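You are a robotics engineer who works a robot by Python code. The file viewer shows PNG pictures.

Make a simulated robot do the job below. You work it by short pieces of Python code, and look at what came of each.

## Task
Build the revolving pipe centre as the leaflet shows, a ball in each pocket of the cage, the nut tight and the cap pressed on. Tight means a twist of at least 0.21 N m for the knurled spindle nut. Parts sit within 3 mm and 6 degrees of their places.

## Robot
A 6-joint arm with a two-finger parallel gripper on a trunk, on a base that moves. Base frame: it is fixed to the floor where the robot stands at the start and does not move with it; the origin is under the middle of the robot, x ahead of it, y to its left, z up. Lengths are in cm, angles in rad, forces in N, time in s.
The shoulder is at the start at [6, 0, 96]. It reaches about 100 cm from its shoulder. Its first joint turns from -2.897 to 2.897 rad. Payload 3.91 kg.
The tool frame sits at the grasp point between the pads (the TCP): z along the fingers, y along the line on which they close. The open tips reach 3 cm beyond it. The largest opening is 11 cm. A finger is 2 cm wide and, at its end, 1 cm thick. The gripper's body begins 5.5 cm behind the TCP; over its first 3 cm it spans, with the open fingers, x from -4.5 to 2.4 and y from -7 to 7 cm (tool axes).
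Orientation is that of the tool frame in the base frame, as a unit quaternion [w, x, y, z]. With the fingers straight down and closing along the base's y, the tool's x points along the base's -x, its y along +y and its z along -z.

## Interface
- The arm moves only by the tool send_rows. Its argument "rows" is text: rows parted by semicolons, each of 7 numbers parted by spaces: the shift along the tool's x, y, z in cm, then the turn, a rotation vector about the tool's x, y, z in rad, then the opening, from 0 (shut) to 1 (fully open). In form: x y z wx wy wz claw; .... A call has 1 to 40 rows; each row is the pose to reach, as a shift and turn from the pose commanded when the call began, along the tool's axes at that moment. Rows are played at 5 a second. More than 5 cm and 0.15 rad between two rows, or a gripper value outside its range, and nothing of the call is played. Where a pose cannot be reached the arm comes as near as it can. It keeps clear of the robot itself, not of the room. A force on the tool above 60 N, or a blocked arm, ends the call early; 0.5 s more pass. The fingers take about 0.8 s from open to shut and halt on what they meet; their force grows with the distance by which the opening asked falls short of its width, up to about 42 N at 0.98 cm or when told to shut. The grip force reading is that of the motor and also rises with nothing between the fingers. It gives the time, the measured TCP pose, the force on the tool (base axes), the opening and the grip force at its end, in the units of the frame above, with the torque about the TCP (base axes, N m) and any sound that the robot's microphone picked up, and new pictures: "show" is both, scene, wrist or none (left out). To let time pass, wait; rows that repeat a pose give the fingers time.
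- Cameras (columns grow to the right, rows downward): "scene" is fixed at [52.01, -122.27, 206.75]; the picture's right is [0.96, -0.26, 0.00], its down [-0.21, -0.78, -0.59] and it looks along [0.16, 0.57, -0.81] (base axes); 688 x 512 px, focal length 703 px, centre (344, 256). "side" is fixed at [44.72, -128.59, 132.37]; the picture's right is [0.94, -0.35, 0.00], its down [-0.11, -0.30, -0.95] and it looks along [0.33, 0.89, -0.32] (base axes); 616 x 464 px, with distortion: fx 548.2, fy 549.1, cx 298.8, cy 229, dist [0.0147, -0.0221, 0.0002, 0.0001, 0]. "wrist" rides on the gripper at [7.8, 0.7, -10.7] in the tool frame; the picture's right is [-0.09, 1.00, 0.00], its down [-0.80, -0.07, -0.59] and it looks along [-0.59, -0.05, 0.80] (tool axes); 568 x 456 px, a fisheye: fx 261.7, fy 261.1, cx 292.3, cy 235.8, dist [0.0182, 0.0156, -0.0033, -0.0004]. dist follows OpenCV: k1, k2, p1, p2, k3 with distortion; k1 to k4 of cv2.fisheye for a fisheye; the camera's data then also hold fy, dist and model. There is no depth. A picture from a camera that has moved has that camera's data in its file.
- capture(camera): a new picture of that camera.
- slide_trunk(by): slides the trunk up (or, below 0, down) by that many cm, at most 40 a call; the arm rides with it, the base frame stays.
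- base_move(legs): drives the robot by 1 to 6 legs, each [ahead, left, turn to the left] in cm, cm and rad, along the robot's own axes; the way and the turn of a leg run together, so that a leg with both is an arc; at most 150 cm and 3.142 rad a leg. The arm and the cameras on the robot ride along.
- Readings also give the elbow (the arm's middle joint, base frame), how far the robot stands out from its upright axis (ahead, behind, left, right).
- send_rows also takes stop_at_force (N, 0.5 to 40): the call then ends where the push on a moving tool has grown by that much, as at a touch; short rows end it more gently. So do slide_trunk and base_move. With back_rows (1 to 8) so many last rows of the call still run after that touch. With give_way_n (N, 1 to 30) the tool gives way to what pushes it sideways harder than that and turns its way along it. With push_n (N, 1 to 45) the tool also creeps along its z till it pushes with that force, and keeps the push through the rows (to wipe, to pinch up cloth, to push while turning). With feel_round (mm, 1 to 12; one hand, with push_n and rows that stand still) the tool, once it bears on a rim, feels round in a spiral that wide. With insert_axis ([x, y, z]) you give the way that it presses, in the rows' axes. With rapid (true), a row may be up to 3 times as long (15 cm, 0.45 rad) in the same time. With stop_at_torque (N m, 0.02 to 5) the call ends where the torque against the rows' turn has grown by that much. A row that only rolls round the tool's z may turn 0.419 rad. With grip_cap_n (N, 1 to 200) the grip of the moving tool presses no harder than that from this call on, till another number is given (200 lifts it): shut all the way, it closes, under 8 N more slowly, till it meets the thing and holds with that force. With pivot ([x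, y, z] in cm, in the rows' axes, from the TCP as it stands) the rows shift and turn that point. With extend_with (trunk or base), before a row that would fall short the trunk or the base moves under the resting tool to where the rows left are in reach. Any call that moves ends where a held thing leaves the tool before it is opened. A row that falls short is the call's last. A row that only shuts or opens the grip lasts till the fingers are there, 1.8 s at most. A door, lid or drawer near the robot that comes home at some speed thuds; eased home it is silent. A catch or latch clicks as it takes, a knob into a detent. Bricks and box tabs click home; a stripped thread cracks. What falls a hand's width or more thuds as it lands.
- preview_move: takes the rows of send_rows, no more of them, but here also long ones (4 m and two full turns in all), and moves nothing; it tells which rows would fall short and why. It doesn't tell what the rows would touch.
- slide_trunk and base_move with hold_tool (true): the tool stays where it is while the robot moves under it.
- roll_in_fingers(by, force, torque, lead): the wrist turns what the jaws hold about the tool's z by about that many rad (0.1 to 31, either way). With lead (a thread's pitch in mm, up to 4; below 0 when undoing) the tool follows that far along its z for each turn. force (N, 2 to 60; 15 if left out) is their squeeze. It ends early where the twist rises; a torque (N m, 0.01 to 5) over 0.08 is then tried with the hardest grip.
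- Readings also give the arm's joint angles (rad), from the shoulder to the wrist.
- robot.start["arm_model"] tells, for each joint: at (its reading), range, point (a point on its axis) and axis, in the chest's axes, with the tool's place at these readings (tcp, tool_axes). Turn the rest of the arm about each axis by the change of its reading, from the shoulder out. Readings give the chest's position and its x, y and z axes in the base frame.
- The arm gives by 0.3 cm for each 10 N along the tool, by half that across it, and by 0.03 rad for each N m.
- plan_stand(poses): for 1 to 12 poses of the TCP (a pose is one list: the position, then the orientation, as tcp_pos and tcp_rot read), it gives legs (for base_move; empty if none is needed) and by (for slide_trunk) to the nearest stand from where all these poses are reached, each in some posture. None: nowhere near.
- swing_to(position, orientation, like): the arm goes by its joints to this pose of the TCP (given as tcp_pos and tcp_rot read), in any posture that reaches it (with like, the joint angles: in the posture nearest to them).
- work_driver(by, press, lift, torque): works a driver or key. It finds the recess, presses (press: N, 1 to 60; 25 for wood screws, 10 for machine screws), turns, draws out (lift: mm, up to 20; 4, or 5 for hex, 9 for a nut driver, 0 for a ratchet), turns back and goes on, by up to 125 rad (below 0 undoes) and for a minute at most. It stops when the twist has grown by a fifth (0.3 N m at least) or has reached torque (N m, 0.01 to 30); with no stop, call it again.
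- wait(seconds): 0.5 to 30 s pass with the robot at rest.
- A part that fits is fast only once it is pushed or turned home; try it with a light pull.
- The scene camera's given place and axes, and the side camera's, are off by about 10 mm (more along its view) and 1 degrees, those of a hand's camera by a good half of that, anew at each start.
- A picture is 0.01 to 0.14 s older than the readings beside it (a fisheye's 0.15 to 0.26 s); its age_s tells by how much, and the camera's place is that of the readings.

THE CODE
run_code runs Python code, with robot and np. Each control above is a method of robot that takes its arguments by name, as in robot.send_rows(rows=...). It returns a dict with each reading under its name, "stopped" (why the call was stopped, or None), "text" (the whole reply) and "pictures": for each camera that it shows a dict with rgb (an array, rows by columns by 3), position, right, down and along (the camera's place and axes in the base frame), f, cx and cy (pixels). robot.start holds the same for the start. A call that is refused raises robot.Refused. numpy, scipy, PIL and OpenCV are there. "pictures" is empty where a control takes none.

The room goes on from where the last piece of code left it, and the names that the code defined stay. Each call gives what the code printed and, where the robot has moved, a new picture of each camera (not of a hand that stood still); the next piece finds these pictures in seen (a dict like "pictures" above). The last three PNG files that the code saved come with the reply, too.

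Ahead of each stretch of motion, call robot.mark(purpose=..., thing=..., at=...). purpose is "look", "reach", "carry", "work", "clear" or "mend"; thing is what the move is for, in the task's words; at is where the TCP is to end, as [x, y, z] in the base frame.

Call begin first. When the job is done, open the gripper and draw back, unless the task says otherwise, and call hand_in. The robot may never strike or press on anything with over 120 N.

Request:
begin()

```text
The code runs in /workdir/runs/start0.
clock: 0.0
tcp_pos: [33.97, -24.26, 118.78]
tcp_rot: [0.0, 0.0, 1.0, -0.001]
wrist_force: [0.1, 0.2, 0.1]
ft_torque: [-0.01, -0.01, 0.02]
grip_width: 10.98
grip_force: 0.1
joint angles: [0.538, 0.117, 0.0, 1.318, 0.0, 1.707, -0.538]
elbow: [6.17, -0.1, 139.16]
trunk travel left (down, up): [-37.5, 16.5]
robot x, y, heading: [-0.08, -0.1, 0.001]
stands out: [42.0, 28.0, 28.0, 31.3]
chest position: [-0.11, -0.1, 96.07]
chest axes: [[1.0, 0.0, -0.0002], [0.0, 1.0, 0.0005], [0.0002, -0.0005, 1.0]]
at 0 s; pictures: scene, wrist, side
```

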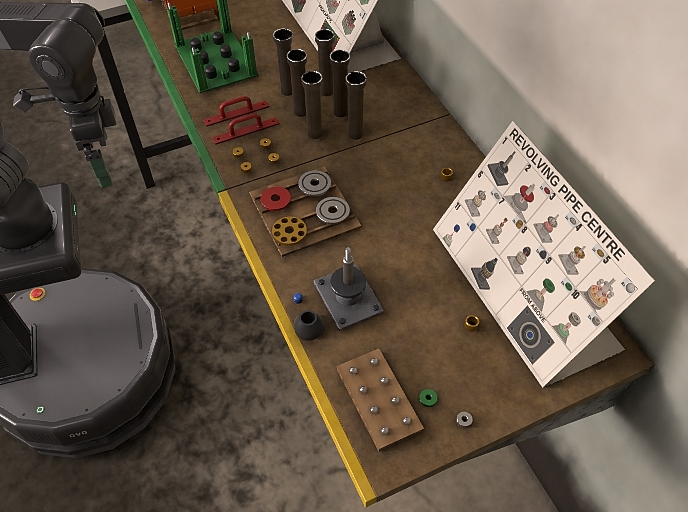

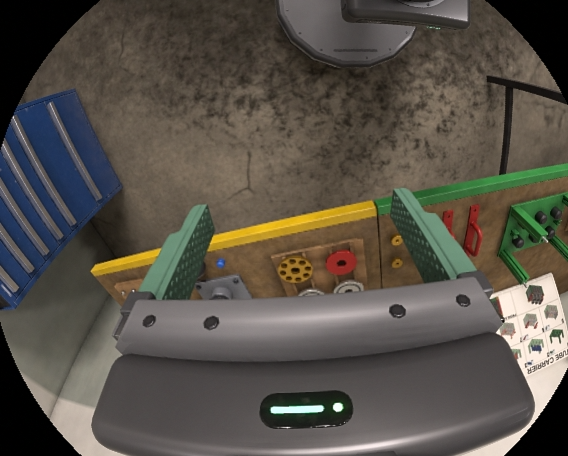

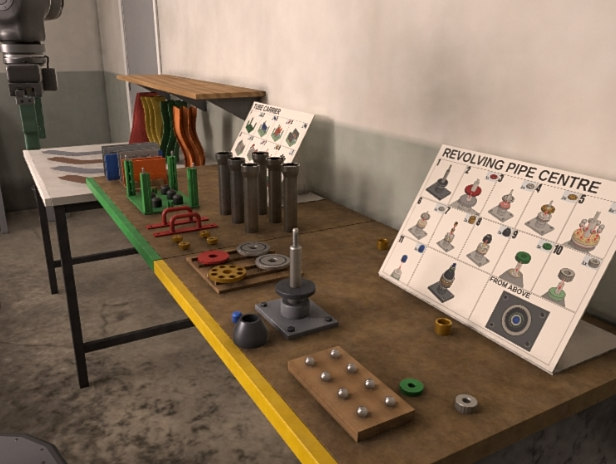

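```python
from PIL import Image
import cv2, json
print(robot.start.keys())
for k,v in robot.start.items():
    if k not in('pictures',): print(k, v)
for c,p in robot.start['pictures'].items():
    print(c,{k:(v if k!='rgb' else v.shape) for k,v in p.items()})
def crop(rgb,box,s,name):
    im=Image.fromarray(rgb).crop(box); im=im.resize((int(im.width*s),int(im.height*s)),Image.BICUBIC); im.save(name)
P=robot.start['pictures']
crop(P['scene']['rgb'],(425,110,665,395),4,'a.png')
crop(P['side']['rgb'],(370,135,616,385),4,'b.png')
crop(P['scene']['rgb'],(230,150,500,470),3.5,'c.png')
```

```text
dict_keys(['stopped', 'text', 'clock', 'tcp_pos', 'tcp_rot', 'wrist_force', 'ft_torque', 'grip_width', 'grip_force', 'joint angles', 'elbow', 'trunk travel left (down, up)', 'robot x, y, heading', 'stands out', 'chest position', 'chest axes', 'pictures', 'arm_model'])
stopped None
text clock: 0.0
tcp_pos: [33.97, -24.26, 118.78]
tcp_rot: [0.0, 0.0, 1.0, -0.001]
wrist_force: [0.1, 0.2, 0.1]
ft_torque: [-0.01, -0.01, 0.02]
grip_width: 10.98
grip_force: 0.1
joint angles: [0.538, 0.117, 0.0, 1.318, 0.0, 1.707, -0.538]
elbow: [6.17, -0.1, 139.16]
trunk travel left (down, up): [-37.5, 16.5]
robot x, y, heading: [-0.08, -0.1, 0.001]
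stands out: [42.0, 28.0, 28.0, 31.3]
chest position: [-0.11, -0.1, 96.07]
chest axes: [[1.0, 0.0, -0.0002], [0.0, 1.0, 0.0005], [0.0002, -0.0005, 1.0]]
clock 0.0
tcp_pos [33.97, -24.26, 118.78]
tcp_rot [0.0, 0.0, 1.0, -0.001]
wrist_force [0.1, 0.2, 0.1]
ft_torque [-0.01, -0.01, 0.02]
grip_width 10.98
grip_force 0.1
joint angles [0.538, 0.117, 0.0, 1.318, 0.0, 1.707, -0.538]
elbow [6.17, -0.1, 139.16]
trunk travel left (down, up) [-37.5, 16.5]
robot x, y, heading [-0.08, -0.1, 0.001]
stands out [42.0, 28.0, 28.0, 31.3]
chest position [-0.11, -0.1, 96.07]
chest axes [[1.0, 0.0, -0.0002], [0.0, 1.0, 0.0005], [0.0002, -0.0005, 1.0]]
arm_model {'at': [0.53704, 0.11676, 0.0, 1.3186, 0.0, 1.70623, -0.53669], 'range': [[-2.86234, 2.86234], [-1.46608, 2.05949], [0.0, 0.0], [0.03491, 2.6529], [-2.86234, 2.86234], [-2.00713, 2.00713], [-3.00197, 3.00197]], 'point': [[5.99, 0.04, -17.99], [5.98, 0.05, 0.01], [7.27, -0.71, 12.83], [6.01, 0.05, 43.3], [16.4, -6.14, 39.91], [33.91, -24.14, 43.23], [33.92, -24.14, 36.23]], 'axis': [[0.0002, -0.0005, -1.0], [0.5116, 0.8593, -0.0004], [0.0, 0.0, 0.0], [0.5116, 0.8593, -0.0004], [0.8514, -0.5068, 0.1354], [0.5116, 0.8592, -0.0004], [0.0001, -0.0006, -1.0]], 'slides': [False, False, False, False, False, False, False], 'tcp': [33.92, -24.15, 22.73], 'tool_axes': [[-1.0, 0.0002, -0.0001], [0.0002, 1.0, -0.0006], [0.0001, -0.0006, -1.0]]}
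scene {'position': array([  52.01, -122.27,  206.75]), 'right': array([ 0.9644, -0.2645,  0.    ]), 'down': array([-0.2138, -0.7798, -0.5884]), 'along': array([ 0.1556,  0.5675, -0.8086]), 'f': 703.4, 'cx': 344.0, 'cy': 256.0, 'age_s': 0.113, 'rgb': (512, 688, 3)}
wrist {'position': array([ 26.22, -23.59, 129.43]), 'right': array([0.0871, 0.9962, 0.0012]), 'down': array([ 0.8006, -0.0708,  0.595 ]), 'along': array([ 0.5928, -0.0509, -0.8038]), 'f': 261.7, 'cx': 292.3, 'cy': 235.8, 'fy': 261.1, 'dist': array([ 0.0182,  0.0156, -0.0033, -0.0004]), 'model': 'fisheye', 'age_s': 0.26, 'rgb': (456, 568, 3)}
side {'position': array([  44.72, -128.59,  132.37]), 'right': array([ 0.9374, -0.3482,  0.    ]), 'down': array([-0.111 , -0.2989, -0.9478]), 'along': array([ 0.33  ,  0.8885, -0.3188]), 'f': 548.2, 'cx': 298.8, 'cy': 229.0, 'fy': 549.1, 'dist': array([ 0.0147, -0.0221,  0.0002,  0.0001,  0.    ]), 'model': 'radial', 'age_s': 0.104, 'rgb': (464, 616, 3)}
at 0 s; pictures: a.png, b.png, c.png
```

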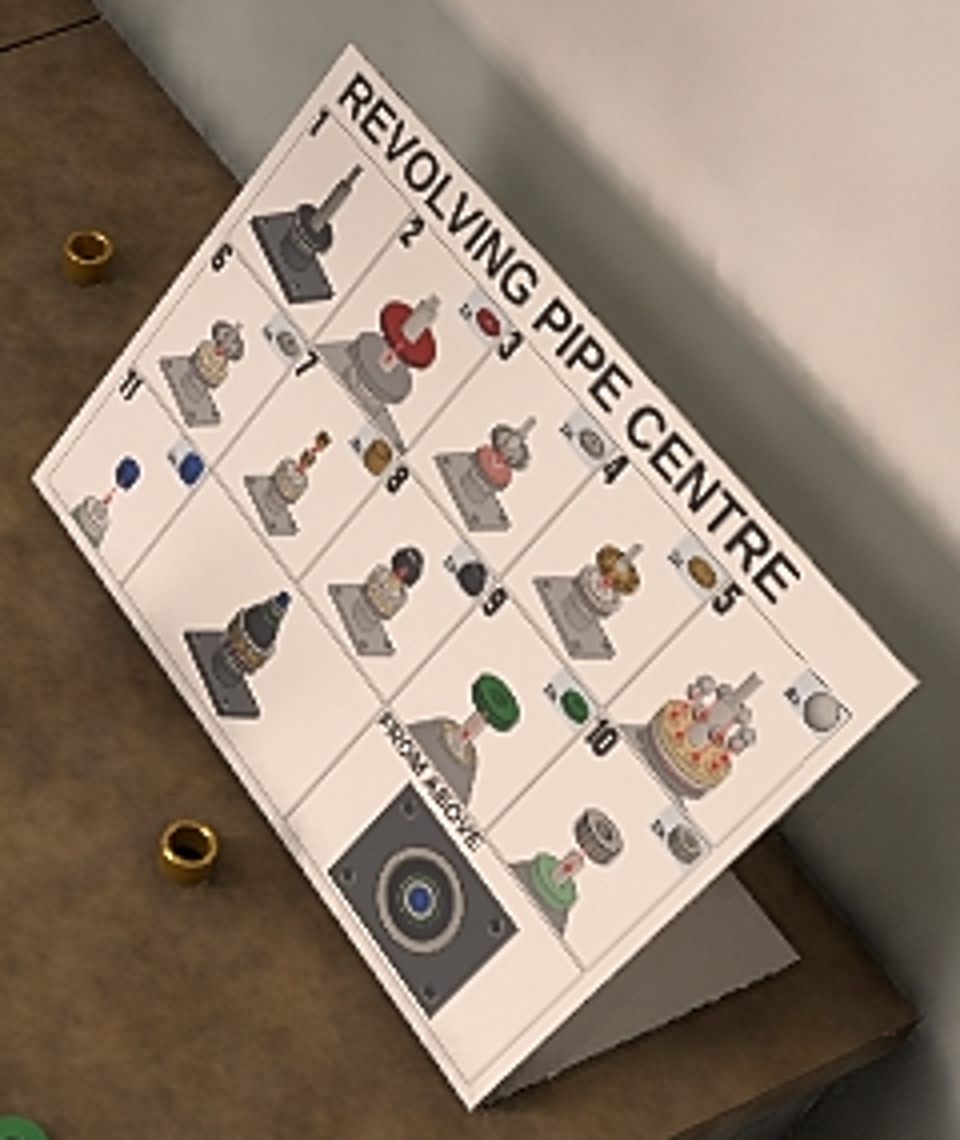

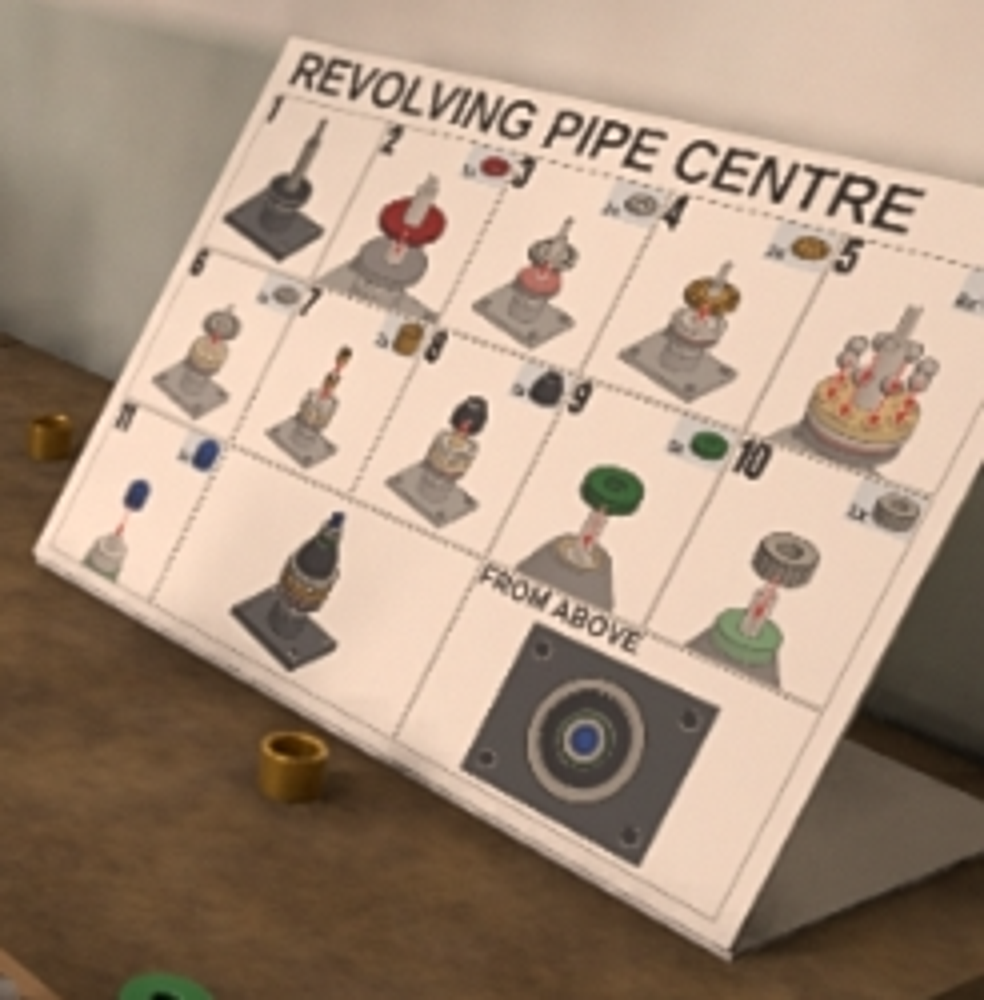

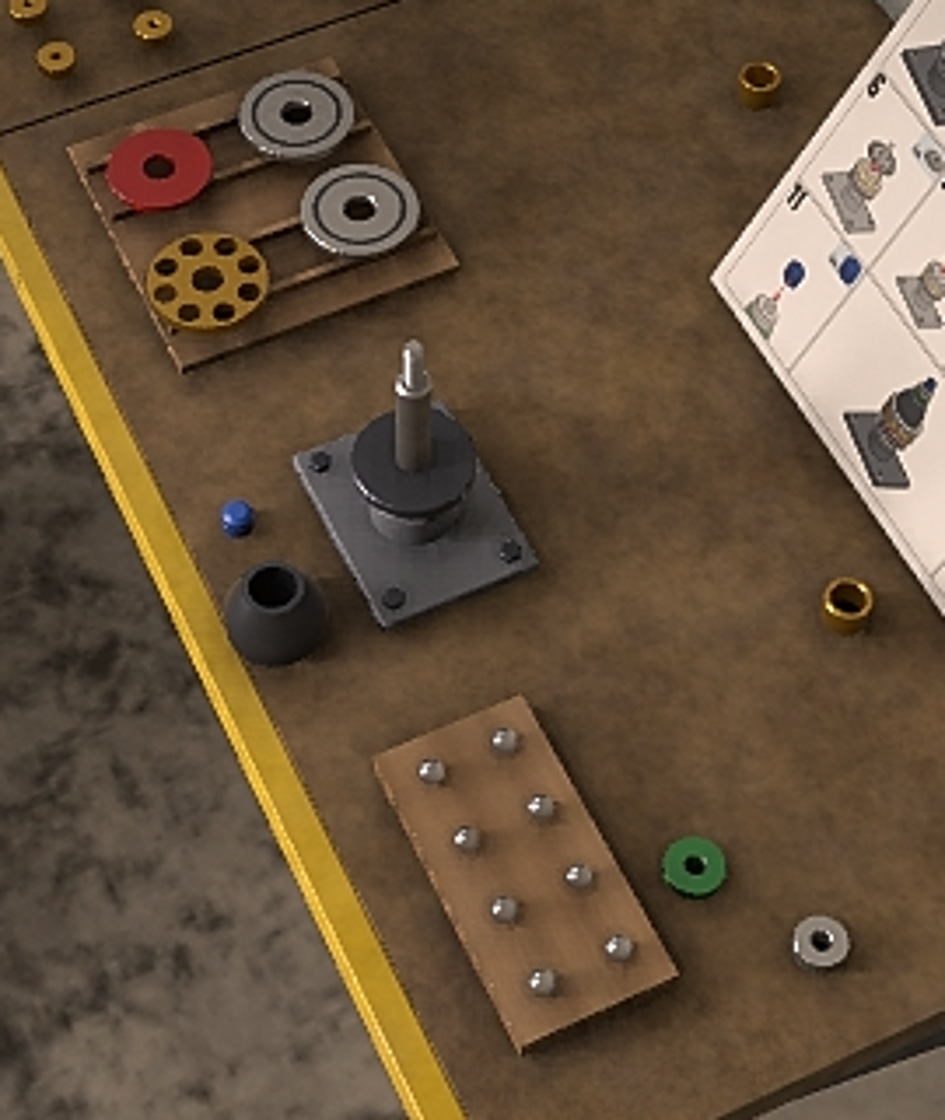

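```python
def avg(cam,n=12):
    ims=[]
    for i in range(n):
        r=robot.capture(camera=cam); p=r['pictures'][cam]; ims.append(p['rgb'].astype(float))
    a=np.mean(ims,0); p=dict(p); p['rgb']=np.clip(a+.5,0,255).astype(np.uint8); p['sd']=np.std(ims,0).mean()
    return p
S0=avg('scene'); D0=avg('side'); W0=avg('wrist')
print(S0['sd'],D0['sd'],W0['sd'])
src=np.float32([[425+351/4,110+43/4],[425+918/4,110+682/4],[425+472/4,110+1110/4],[425+32/4,110+480/4]])-0.5
dst=np.float32([[0,0],[1400,0],[1400,1000],[0,1000]])
H=cv2.getPerspectiveTransform(src,dst)
Image.fromarray(cv2.warpPerspective(S0['rgb'],H,(1400,1000),flags=cv2.INTER_LANCZOS4)).save('a.png')
src=np.float32([[370+290/4,135+38/4],[370+1090/4,135+208/4],[370+733/4,135+955/4],[370+35/4,135+552/4]])-0.5
H=cv2.getPerspectiveTransform(src,dst)
Image.fromarray(cv2.warpPerspective(D0['rgb'],H,(1400,1000),flags=cv2.INTER_LANCZOS4)).save('b.png')
crop(D0['rgb'],(170,215,500,450),4,'c.png')
```

```text
0.7133101624933601 0.7670880042384481 4.216103924646537
at 0 s; pictures: a.png, b.png, c.png
```

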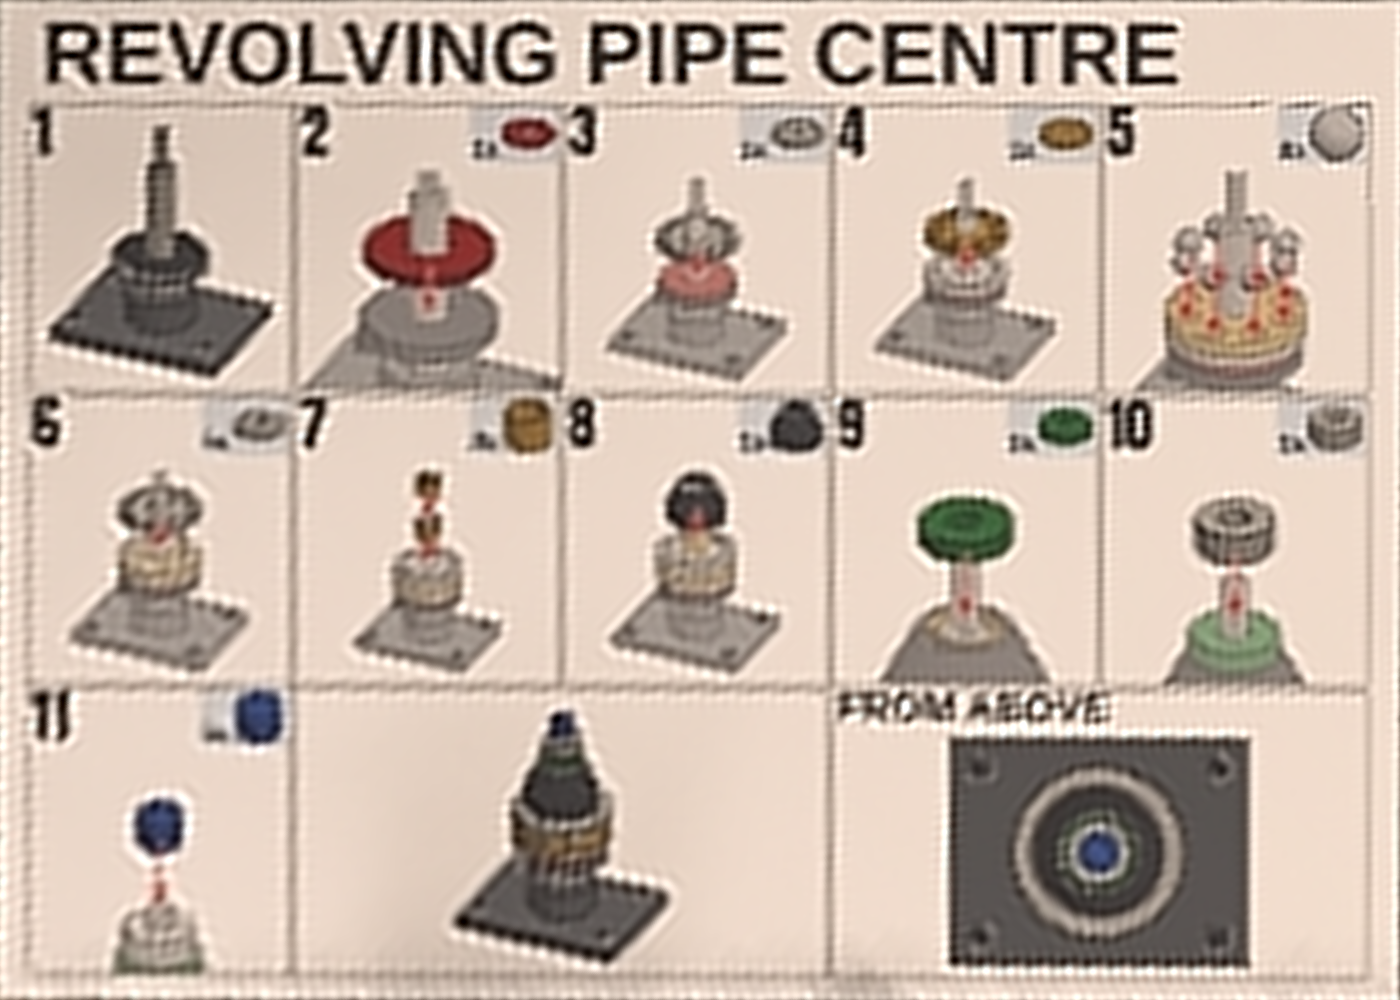

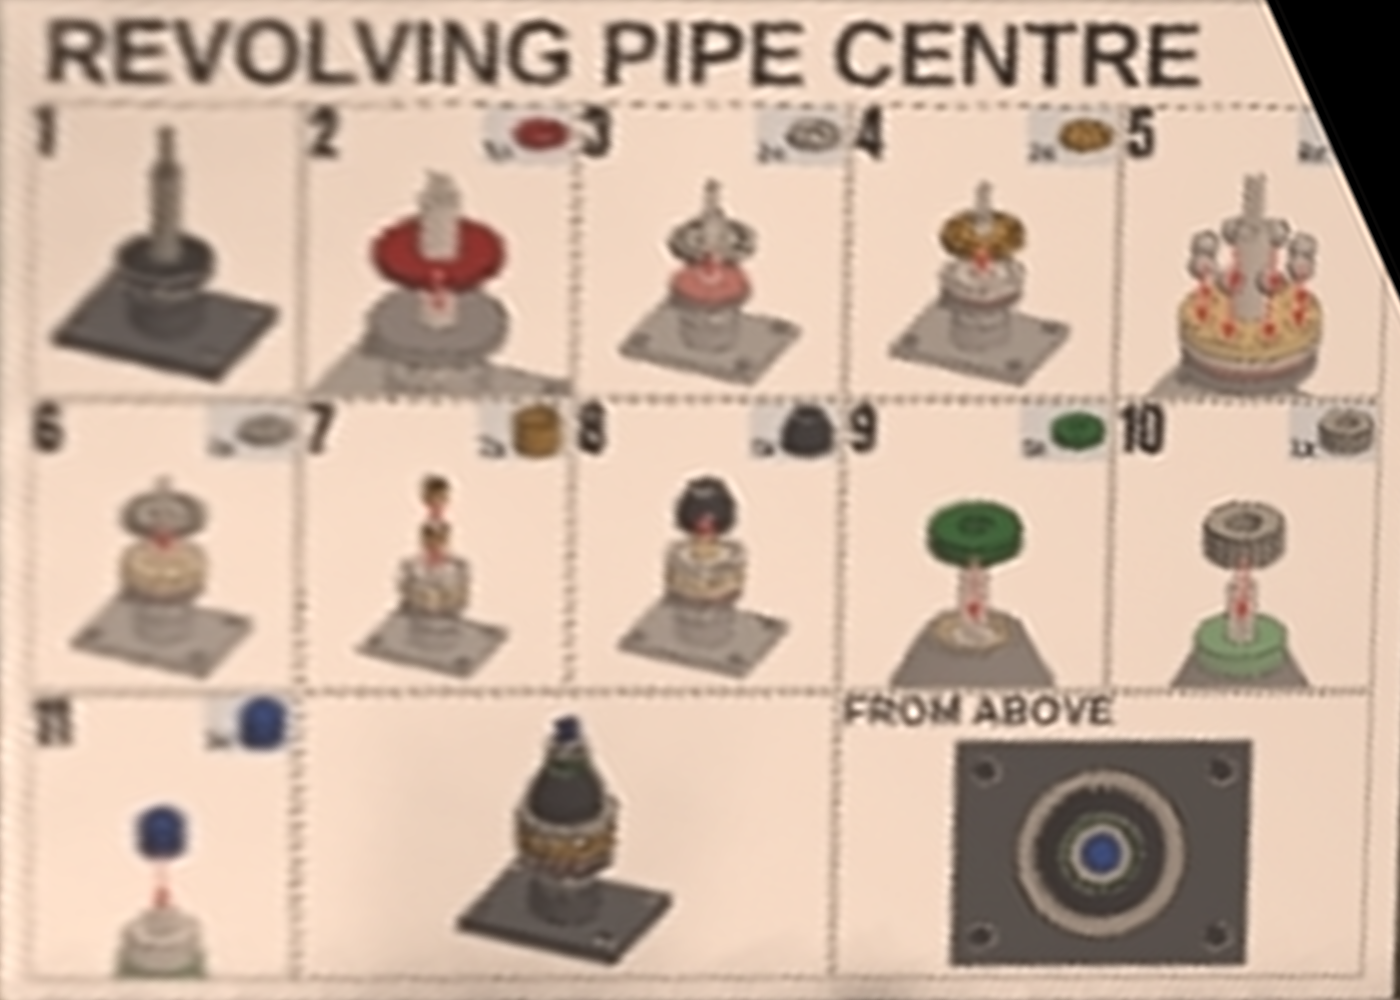

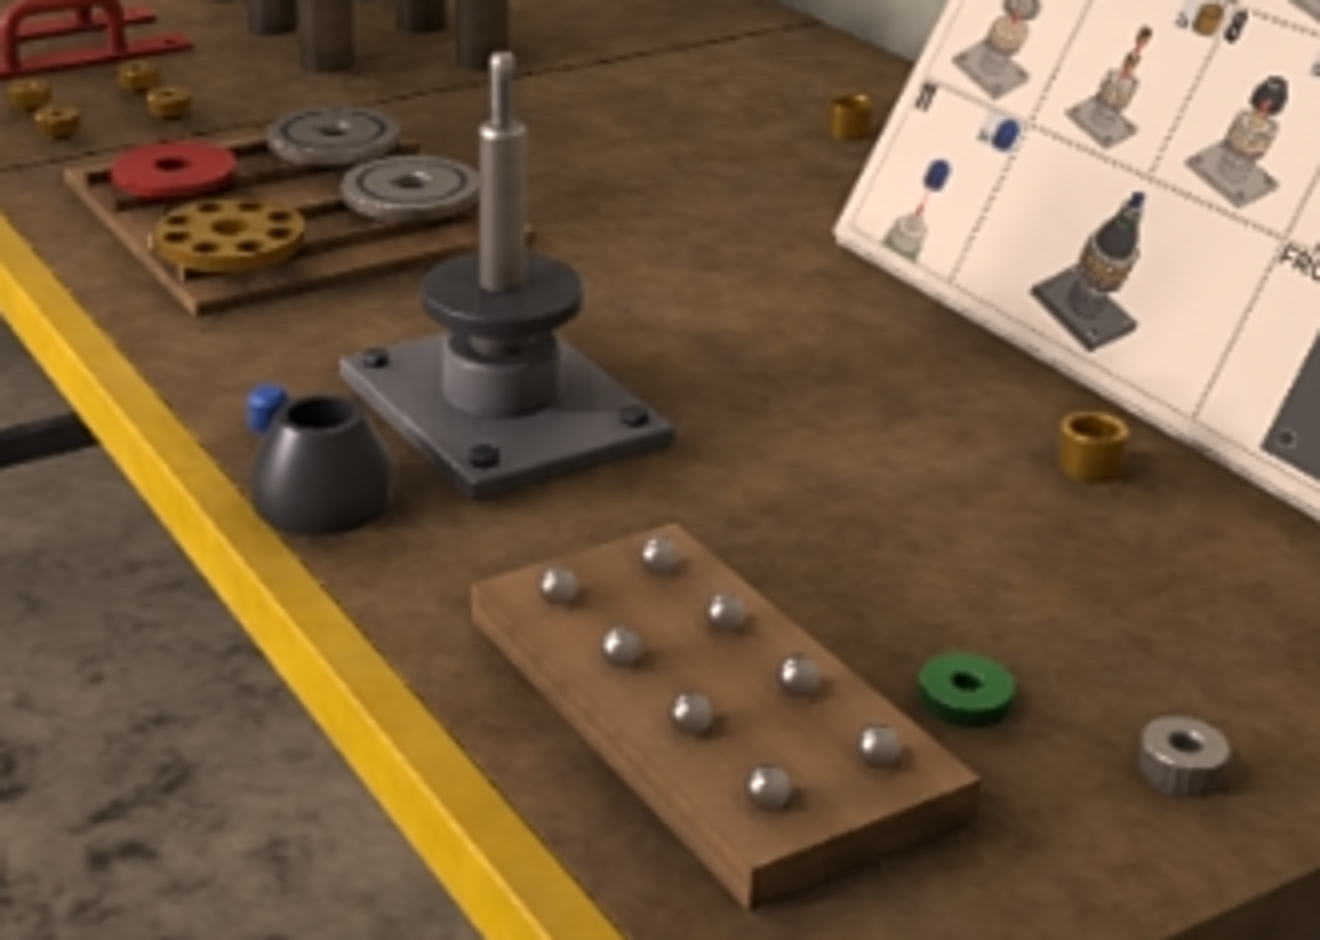

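```python
from scipy.spatial.transform import Rotation as Rot
from scipy.optimize import least_squares
def Rc(p): return np.array([p['right'],p['down'],p['along']],float)
def proj(p,X):
    X=np.atleast_2d(np.array(X,float)); c=(X-p['position'])@Rc(p).T
    m=p.get('model'); fx=p['f']; fy=p.get('fy',fx)
    if m=='fisheye':
        r=np.hypot(c[:,0],c[:,1]); th=np.arctan2(r,c[:,2]); k=p['dist']
        td=th*(1+k[0]*th**2+k[1]*th**4+k[2]*th**6+k[3]*th**8); s=td/np.maximum(r,1e-9)
        x=c[:,0]*s; y=c[:,1]*s
    else:
        x=c[:,0]/c[:,2]; y=c[:,1]/c[:,2]
        if m=='radial':
            k=p['dist']; r2=x*x+y*y; f=1+k[0]*r2+k[1]*r2**2+k[4]*r2**3
            x,y=x*f+2*k[2]*x*y+k[3]*(r2+2*x*x), y*f+k[2]*(r2+2*y*y)+2*k[3]*x*y
    return np.stack([fx*x+p['cx'],fy*y+p['cy']],1)
def ray(p,uv):
    uv=np.atleast_2d(np.array(uv,float)); fx=p['f']; fy=p.get('fy',fx); m=p.get('model')
    x=(uv[:,0]-p['cx'])/fx; y=(uv[:,1]-p['cy'])/fy
    if m=='fisheye':
        td=np.hypot(x,y); th=td.copy(); k=p['dist']
        for i in range(20): th=td/(1+k[0]*th**2+k[1]*th**4+k[2]*th**6+k[3]*th**8)
        s=np.sin(th)/np.maximum(td,1e-9); d=np.stack([x*s,y*s,np.cos(th)],1)
    else:
        if m=='radial':
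            K=np.array([[fx,0,p['cx']],[0,fy,p['cy']],[0,0,1]]); u=cv2.undistortPoints(uv.reshape(-1,1,2),K,np.array(p['dist'])).reshape(-1,2); x,y=u[:,0],u[:,1]
        d=np.stack([x,y,np.ones_like(x)],1)
    d=d@Rc(p); return d/np.linalg.norm(d,axis=1,keepdims=True)
def onz(p,uv,z):
    d=ray(p,uv); t=(z-p['position'][2])/d[:,2]; return p['position']+d*t[:,None]
def tri(obs):
    A=np.zeros((3,3)); b=np.zeros(3)
    for p,uv in obs:
        d=ray(p,uv)[0]; M=np.eye(3)-np.outer(d,d); A+=M; b+=M@p['position']
    X=np.linalg.solve(A,b); return X,[np.round(proj(p,X)[0]-uv,1) for p,uv in obs]
np.set_printoptions(precision=3,suppress=True,linewidth=160)
sc=lambda x,y:np.array([230+x/3.5-.5,150+y/3.5-.5]); sd=lambda x,y:np.array([170+x/4-.5,215+y/4-.5])
F={'red':(sc(159,166),sd(172,164)),'race1':(sc(296,112),sd(335,129)),'race2':(sc(360,207),sd(411,180)),'cage':(sc(207,278),sd(229,227)),
'tip':(sc(413,346),sd(502,57)),'cap':(sc(237,511),sd(266,393)),'cone':(sc(272,584),sd(320,412)),'bushA':(sc(848,596),sd(1094,426)),'bushB':(sc(759,76),sd(850,102)),
'green':(sc(694,864),sd(966,680)),'nut':(sc(821,939),sd(1185,741)),
'b0':(sc(432,771),sd(559,586)),'b1':(sc(504,740),sd(660,555)),'b2':(sc(467,838),sd(622,646)),'b3':(sc(541,806),sd(726,612)),'b4':(sc(504,909),sd(692,713)),'b5':(sc(579,875),sd(799,674)),'b6':(sc(542,982),sd(769,787)),'b7':(sc(619,947),sd(880,745)),
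'bolt0':(sc(320,460),sd(375,355)),'bolt1':(sc(394,597),sd(484,453)),'bolt2':(sc(511,550),sd(633,413))}
T0={}
for k,(a,b) in F.items():
    X,e=tri([(S0,a),(D0,b)]); T0[k]=X; print(k,X,e)
print(proj(W0,[T0[k] for k in('red','cage','cap')]))
crop(W0['rgb'],(150,170,450,320),4,'a.png')
crop(S0['rgb'],(0,60,160,220),5,'b.png')
crop(D0['rgb'],(0,0,120,170),5,'c.png')
```

```text
red [ 64.607 -21.462  90.425] [array([2.4, 0. ]), array([-2.6, -0.1])]
race1 [ 73.962 -19.464  90.485] [array([2.7, 0.2]), array([-2.8, -0.2])]
race2 [ 75.742 -28.01   90.435] [array([2.1, 0.2]), array([-2.3, -0.2])]
cage [ 65.475 -30.964  90.499] [array([2.3, 0.1]), array([-2.5, -0.1])]
tip [ 73.247 -48.801 103.946] [array([2.3, 0.3]), array([-2.6, -0.2])]
cap [ 63.379 -47.072  89.664] [array([1.7, 0.1]), array([-2. , -0.1])]
cone [ 63.952 -53.62   91.903] [array([1.8, 0.1]), array([-2.3, -0.1])]
bushA [ 94.55  -61.416  89.551] [array([1.2, 0.4]), array([-1.6, -0.3])]
bushB [103.429 -23.862  89.875] [array([2.3, 0.6]), array([-2.4, -0.3])]
green [ 81.194 -73.808  88.577] [array([0.7, 0.2]), array([-1. , -0.2])]
nut [ 85.947 -79.456  88.775] [array([0.4, 0.2]), array([-0.7, -0.2])]
b0 [ 69.391 -65.824  90.099] [array([1.1, 0.2]), array([-1.4, -0.1])]
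b1 [ 73.584 -65.076  90.036] [array([1.2, 0.2]), array([-1.6, -0.2])]
b2 [ 70.074 -69.958  90.069] [array([0.9, 0.2]), array([-1.3, -0.2])]
b3 [ 74.297 -69.214  89.998] [array([0.9, 0.2]), array([-1.3, -0.2])]
b4 [ 70.754 -74.188  90.06 ] [array([0.8, 0.2]), array([-1.1, -0.2])]
b5 [ 74.985 -73.417  90.025] [array([0.8, 0.2]), array([-1.1, -0.2])]
b6 [ 71.438 -78.37   90.022] [array([0.6, 0.1]), array([-0.9, -0.2])]
b7 [ 75.716 -77.597  89.926] [array([0.6, 0.2]), array([-0.9, -0.2])]
bolt0 [ 68.803 -44.837  89.465] [array([1.8, 0.1]), array([-2.1, -0.1])]
bolt1 [ 70.43  -54.741  89.447] [array([1.4, 0.2]), array([-1.8, -0.1])]
bolt2 [ 77.534 -53.423  89.279] [array([1.1, 0.2]), array([-1.4, -0.2])]
[[318.318 271.135]
 [273.552 277.156]
 [200.734 270.85 ]]
at 0 s; pictures: a.png, b.png, c.png
```

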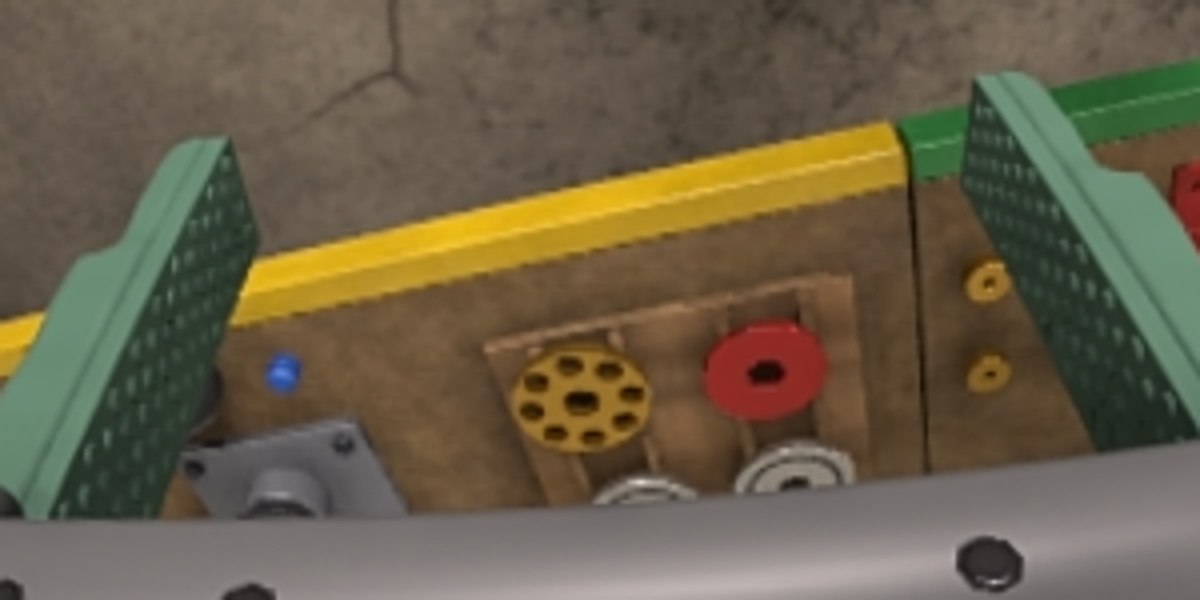

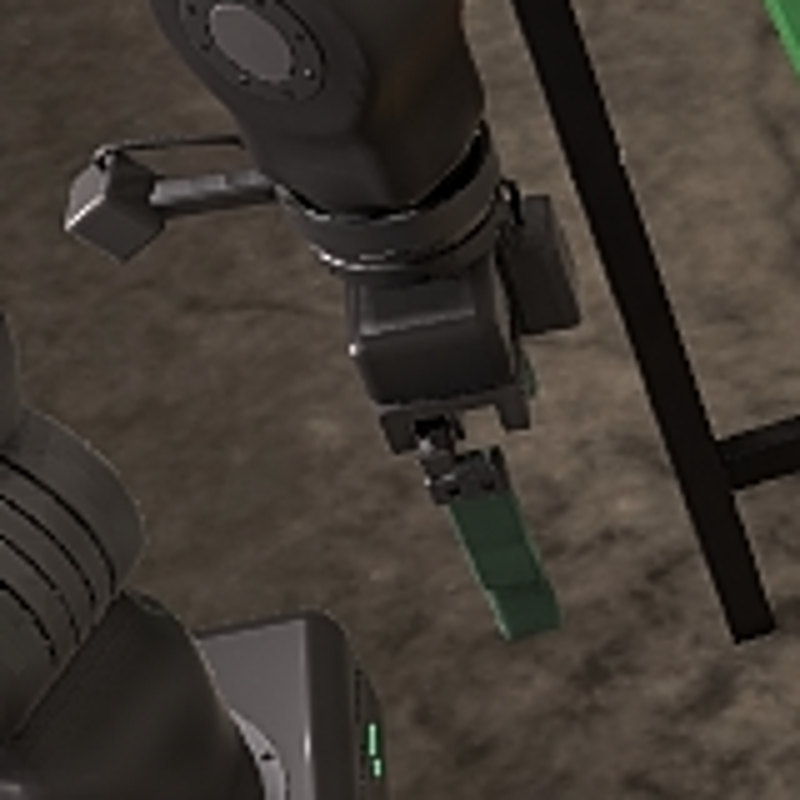

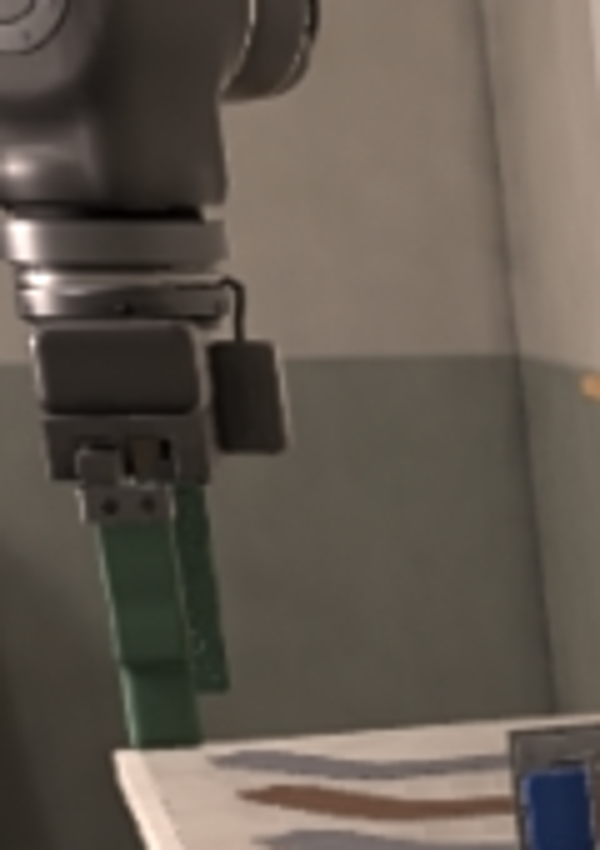

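```python
def corr(p,d):
    q=dict(p); R=Rc(p); U,_,Vt=np.linalg.svd(R); R=U@Vt
    q['position']=np.array(p['position'],float)+np.array(d[:3])@R
    R2=Rot.from_rotvec(d[3:6]).as_matrix().T@R
    q['right'],q['down'],q['along']=R2
    return q
PIC={'S0':('scene',S0),'D0':('side',D0),'W0':('wrist',W0)}
OBS=[]
for k,(a,b) in F.items(): OBS+= [('S0',k,a,.5),('D0',k,b,.5)]
w0=lambda x,y:np.array([150+x/4-.5,170+y/4-.5])
OBS+=[('W0','red',w0(765,372),.5),('W0','cage',w0(581,401),.5),('W0','cap',w0(283,374),.7),('W0','bolt0',w0(343,441),.6),('W0','bolt1',w0(194,467),.6),('W0','race1',w0(796,487),1)]
F2={'edgeY':(np.array([219,192.]),np.array([154.5,262]),w0(891,122))}
FIX={'ftN':np.array([33.97,-24.26-6.4,115.8]),'ftF':np.array([33.97,-24.26+5.5,115.8])}
OBS+=[('S0','ftN',np.array([535/5-.5,60+632/5-.5]),1.5),('D0','ftN',np.array([165/5-.5,745/5-.5]),1.5)]
CAL={'scene':np.zeros(6),'side':np.zeros(6),'wrist':np.zeros(6)}
PT=dict(T0)
def ba(extra=None,verbose=True):
    names=sorted({o[1] for o in OBS if o[1] not in FIX}); cams=['scene','side','wrist']
    for n in names:
        if n not in PT: PT[n]=tri([(corr(PIC[o[0]][1],CAL[PIC[o[0]][0]]),o[2]) for o in OBS if o[1]==n])[0]
    x0=np.concatenate([CAL[c] for c in cams]+[PT[n] for n in names])
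    by={}
    for o in OBS: by.setdefault(o[0],[]).append(o)
    def un(x):
        return {c:x[6*i:6*i+6] for i,c in enumerate(cams)},{**FIX,**{n:x[18+3*i:21+3*i] for i,n in enumerate(names)}}
    def res(x):
        C,Q=un(x); r=[]
        for pn,os_ in by.items():
            c,p=PIC[pn]; q=corr(p,C[c])
            r.append(((proj(q,[Q[o[1]] for o in os_])-np.array([o[2] for o in os_]))/np.array([o[3] for o in os_])[:,None]).ravel())
        for c in cams:
            s=0.55 if c=='wrist' else 1
            r.append(C[c]/(s*np.array([.8,.8,1.5,.012,.012,.012])))
        if extra: r.append(np.array(extra(C,Q)))
        return np.concatenate(r)
    s=least_squares(res,x0,loss='soft_l1',f_scale=2); C,Q=un(s.x); CAL.update(C); PT.update({n:Q[n] for n in names})
    if verbose:
        print('cost',s.cost,'n',len(s.fun)); 
        for c in cams: print(c,CAL[c][:3],np.degrees(CAL[c][3:]))
        for pn,os_ in by.items():
            c,p=PIC[pn]; e=proj(corr(p,CAL[c]),[Q[o[1]] for o in os_])-np.array([o[2] for o in os_])
            print(pn,'rms',np.sqrt((e**2).mean()).round(2),[(o[1],x.round(1)) for o,x in zip(os_,e) if np.abs(x).max()>2*o[3]])
    return s
def ex(C,Q):
    zb=np.array([Q['b%d'%i][2] for i in range(8)]); zo=np.array([Q['bolt%d'%i][2] for i in range(3)])
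    return list((zb-zb.mean())/.03)+list((zo-zo.mean())/.03)+[(Q['race1'][2]-Q['race2'][2])/.03,(Q['bushA'][2]-Q['bushB'][2])/.05]
ba(ex)
for k in F: print(k,PT[k])
Sc=corr(S0,CAL['scene']); Dc=corr(D0,CAL['side']); Wc=corr(W0,CAL['wrist'])
zt=PT['green'][2]-0.7
print('edge',onz(Sc,[[219,192],[367,505],[653,368],[446,115]],zt))
print('leaflet bottom',onz(Sc,[[433,230],[543,387]],zt), 'top',tri([(Sc,[512.3,120.3]),(Dc,[442,144])]))
print('cabinet floor',onz(Wc,[[121,187],[75,92],[20,300]],5), 'leg',onz(Wc,[[503,175],[487,78]],5))
```

```text
cost 3.7205006982098663 n 135
scene [ 0.07  -0.28  -0.536] [ 0.582 -0.053  0.341]
side [-0.298  0.282  0.286] [-0.079 -0.473 -0.306]
wrist [-0.104 -0.006 -0.07 ] [ 0.003 -0.128 -0.043]
S0 rms 0.11 []
D0 rms 0.11 []
W0 rms 0.2 []
red [ 64.825 -16.599  88.021]
race1 [ 74.55  -14.448  88.078]
race2 [ 76.39  -23.464  88.079]
cage [ 65.734 -26.68   88.251]
tip [ 73.709 -45.584 102.409]
cap [ 63.591 -43.288  87.248]
cone [ 64.192 -50.259  89.718]
bushA [ 95.615 -58.66   87.71 ]
bushB [104.974 -19.367  87.712]
green [ 81.948 -71.372  86.577]
nut [ 86.774 -77.287  86.923]
b0 [ 69.82  -62.974  87.939]
b1 [ 74.138 -62.249  87.939]
b2 [ 70.53  -67.28   87.939]
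b3 [ 74.866 -66.561  87.939]
b4 [ 71.241 -71.663  87.94 ]
b5 [ 75.596 -70.886  87.941]
b6 [ 71.945 -76.018  87.939]
b7 [ 76.318 -75.28   87.938]
bolt0 [ 69.19  -41.078  87.155]
bolt1 [ 70.913 -51.373  87.159]
bolt2 [ 78.184 -50.161  87.155]
edge [[ 52.959  -9.668  85.877]
 [ 65.383 -87.225  85.877]
 [125.708 -77.182  85.877]
 [112.523   0.497  85.877]]
leaflet bottom [[ 96.667 -33.702  85.877]
 [103.682 -75.139  85.877]] top (array([111.387, -31.107, 112.202]), [array([-0.1, -0. ]), array([0.1, 0. ])])
cabinet floor [[  72.828 -130.624    5.   ]
 [  10.706 -140.863    5.   ]
 [ 191.426 -396.936    5.   ]] leg [[ 82.348 102.885   5.   ]
 [ 26.272  76.23    5.   ]]
at 0 s; pictures: none, as the robot has not moved
```

```python
def Rdown(yaw): return Rot.from_euler('z',yaw).as_matrix()@np.diag([-1.,1,-1])
def quat(R): q=Rot.from_matrix(R).as_quat(); return [q[3],q[0],q[1],q[2]]
def qR(q): return Rot.from_quat([q[1],q[2],q[3],q[0]]).as_matrix()
YAW=0.16
poses=[[*PT[k][:2],89.5]+quat(Rdown(YAW)) for k in('red','race1','cap','cone','bushA','bushB','nut','b6')]+[[*PT['tip'][:2],112]+quat(Rdown(YAW))]
poses=[[float(x) for x in p] for p in poses]
r=robot.plan_stand(poses=poses); print(r)
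```

```text
{'stopped': None, 'text': 'legs: [[37.5, -30.0, 0.0]]\nby: 0.0', 'legs': [[37.5, -30.0, 0.0]], 'by': 0.0, 'pictures': {}}
at 0 s; pictures: scene, wrist, side
```

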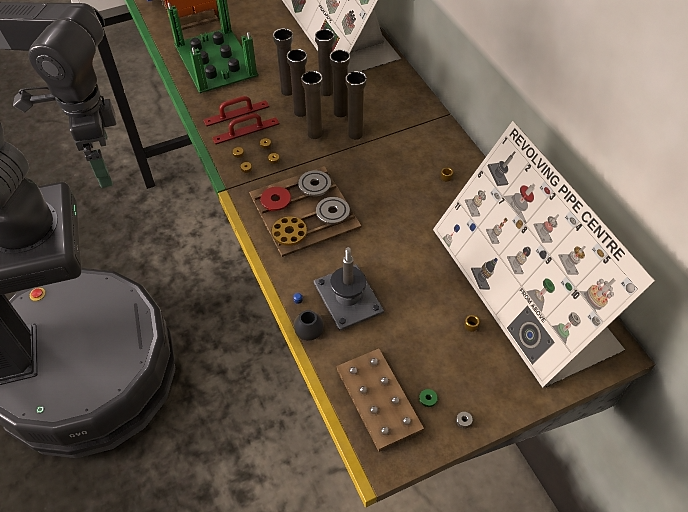

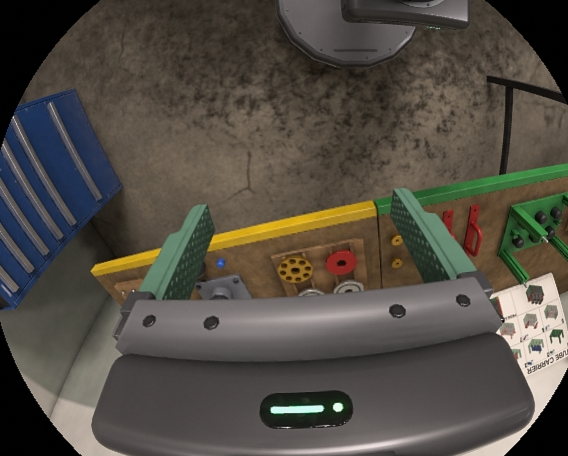

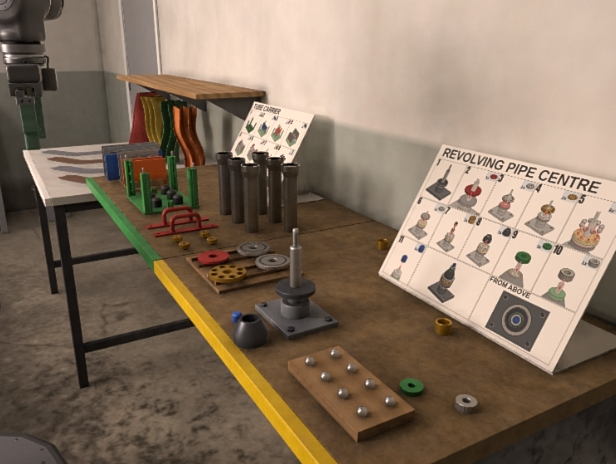

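```python
AM=robot.start['arm_model']
def fk(q,chest):
    R=np.eye(3); t=np.zeros(3); pts=[]
    for i in range(7):
        a=np.array(AM['axis'][i]); p=np.array(AM['point'][i]); pts.append(R@p+t+chest)
        if i==2: continue
        Ri=Rot.from_rotvec(a/np.linalg.norm(a)*(q[i]-AM['at'][i])).as_matrix()
        t=R@(p-Ri@p)+t; R=R@Ri
    return R@np.array(AM['tcp'])+t+chest, R@np.array(AM['tool_axes']).T, pts
def ik(p,R,chest,q0=None):
    q0=np.array(AM['at'] if q0 is None else q0)
    def f(q):
        a,b,_=fk(q,chest); return np.concatenate([a-p,30*Rot.from_matrix(b@R.T).as_rotvec(),[q[2]],1e-3*(q-q0)])
    s=least_squares(f,q0); return s.x,np.linalg.norm(s.fun[:6])
ch=np.array([29,-41,96.])
for k,P_ in zip(('red','race1','cap','cone','bushA','bushB','nut','b6','top'),poses):
    q,e=ik(np.array(P_[:3]),Rdown(YAW),ch); print(k,q,round(e,2),fk(q,ch)[2][3])
```

```text
red [-0.854  0.438  0.     1.835  0.001  0.868  0.694] 0.0 [ 43.976 -30.605 137.071]
race1 [-0.727  0.6    0.     1.566  0.001  0.976  0.567] 0.0 [ 50.033 -27.538 134.317]
cap [-0.147  0.253 -0.     2.099  0.001  0.79  -0.014] 0.0 [ 40.822 -40.065 138.895]
cone [ 0.095  0.292  0.     2.049  0.001  0.802 -0.255] 0.0 [ 42.518 -41.648 138.633]
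bushA [ 0.181  0.899  0.     1.011  0.001  1.232 -0.341] 0.0 [ 65.023 -46.437 126.692]
bushB [-0.388  1.161  0.     0.487  0.001  1.494  0.228] 0.0 [ 69.634 -26.779 117.742]
nut [ 0.509  0.901 -0.     1.007  0.001  1.234 -0.669] 0.0 [ 61.714 -55.85  126.625]
b6 [ 0.631  0.661 -0.     1.459  0.001  1.022 -0.791] 0.0 [ 53.089 -54.169 133.042]
top [-0.048  0.179  0.     1.44   0.001  1.523 -0.112] 0.0 [ 37.71  -40.799 139.214]
at 0 s; pictures: none, as the robot has not moved
```

```python
robot.mark(purpose='reach',thing='red disc',at=[63.0,-65.2,118.8])
r=robot.base_move(legs=[[29,-41,0]]); print(r['text'])
W1=avg('wrist'); S1=avg('scene',4); D1=avg('side',4)
crop(W1['rgb'],(200,60,568,320),3.5,'a.png')
```

```text
clock: 2.8
tcp_pos: [62.83, -65.14, 118.69]
tcp_rot: [-0.001, 0.0, 1.0, 0.0]
wrist_force: [-0.2, 0.1, 0.3]
ft_torque: [0.03, -0.04, 0.02]
grip_width: 10.98
grip_force: 0.0
joint angles: [0.536, 0.117, 0.0, 1.318, 0.0, 1.709, -0.536]
elbow: [34.8, -40.86, 139.28]
trunk travel left (down, up): [-37.5, 16.5]
robot x, y, heading: [28.7, -40.99, 0.003]
stands out: [42.2, 28.0, 28.0, 31.4]
chest position: [28.77, -40.99, 95.99]
chest axes: [[1.0, 0.0, -0.0009], [0.0, 1.0, 0.0016], [0.0009, -0.0016, 1.0]]
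at 3 s; pictures: scene, wrist, side, a.png
```

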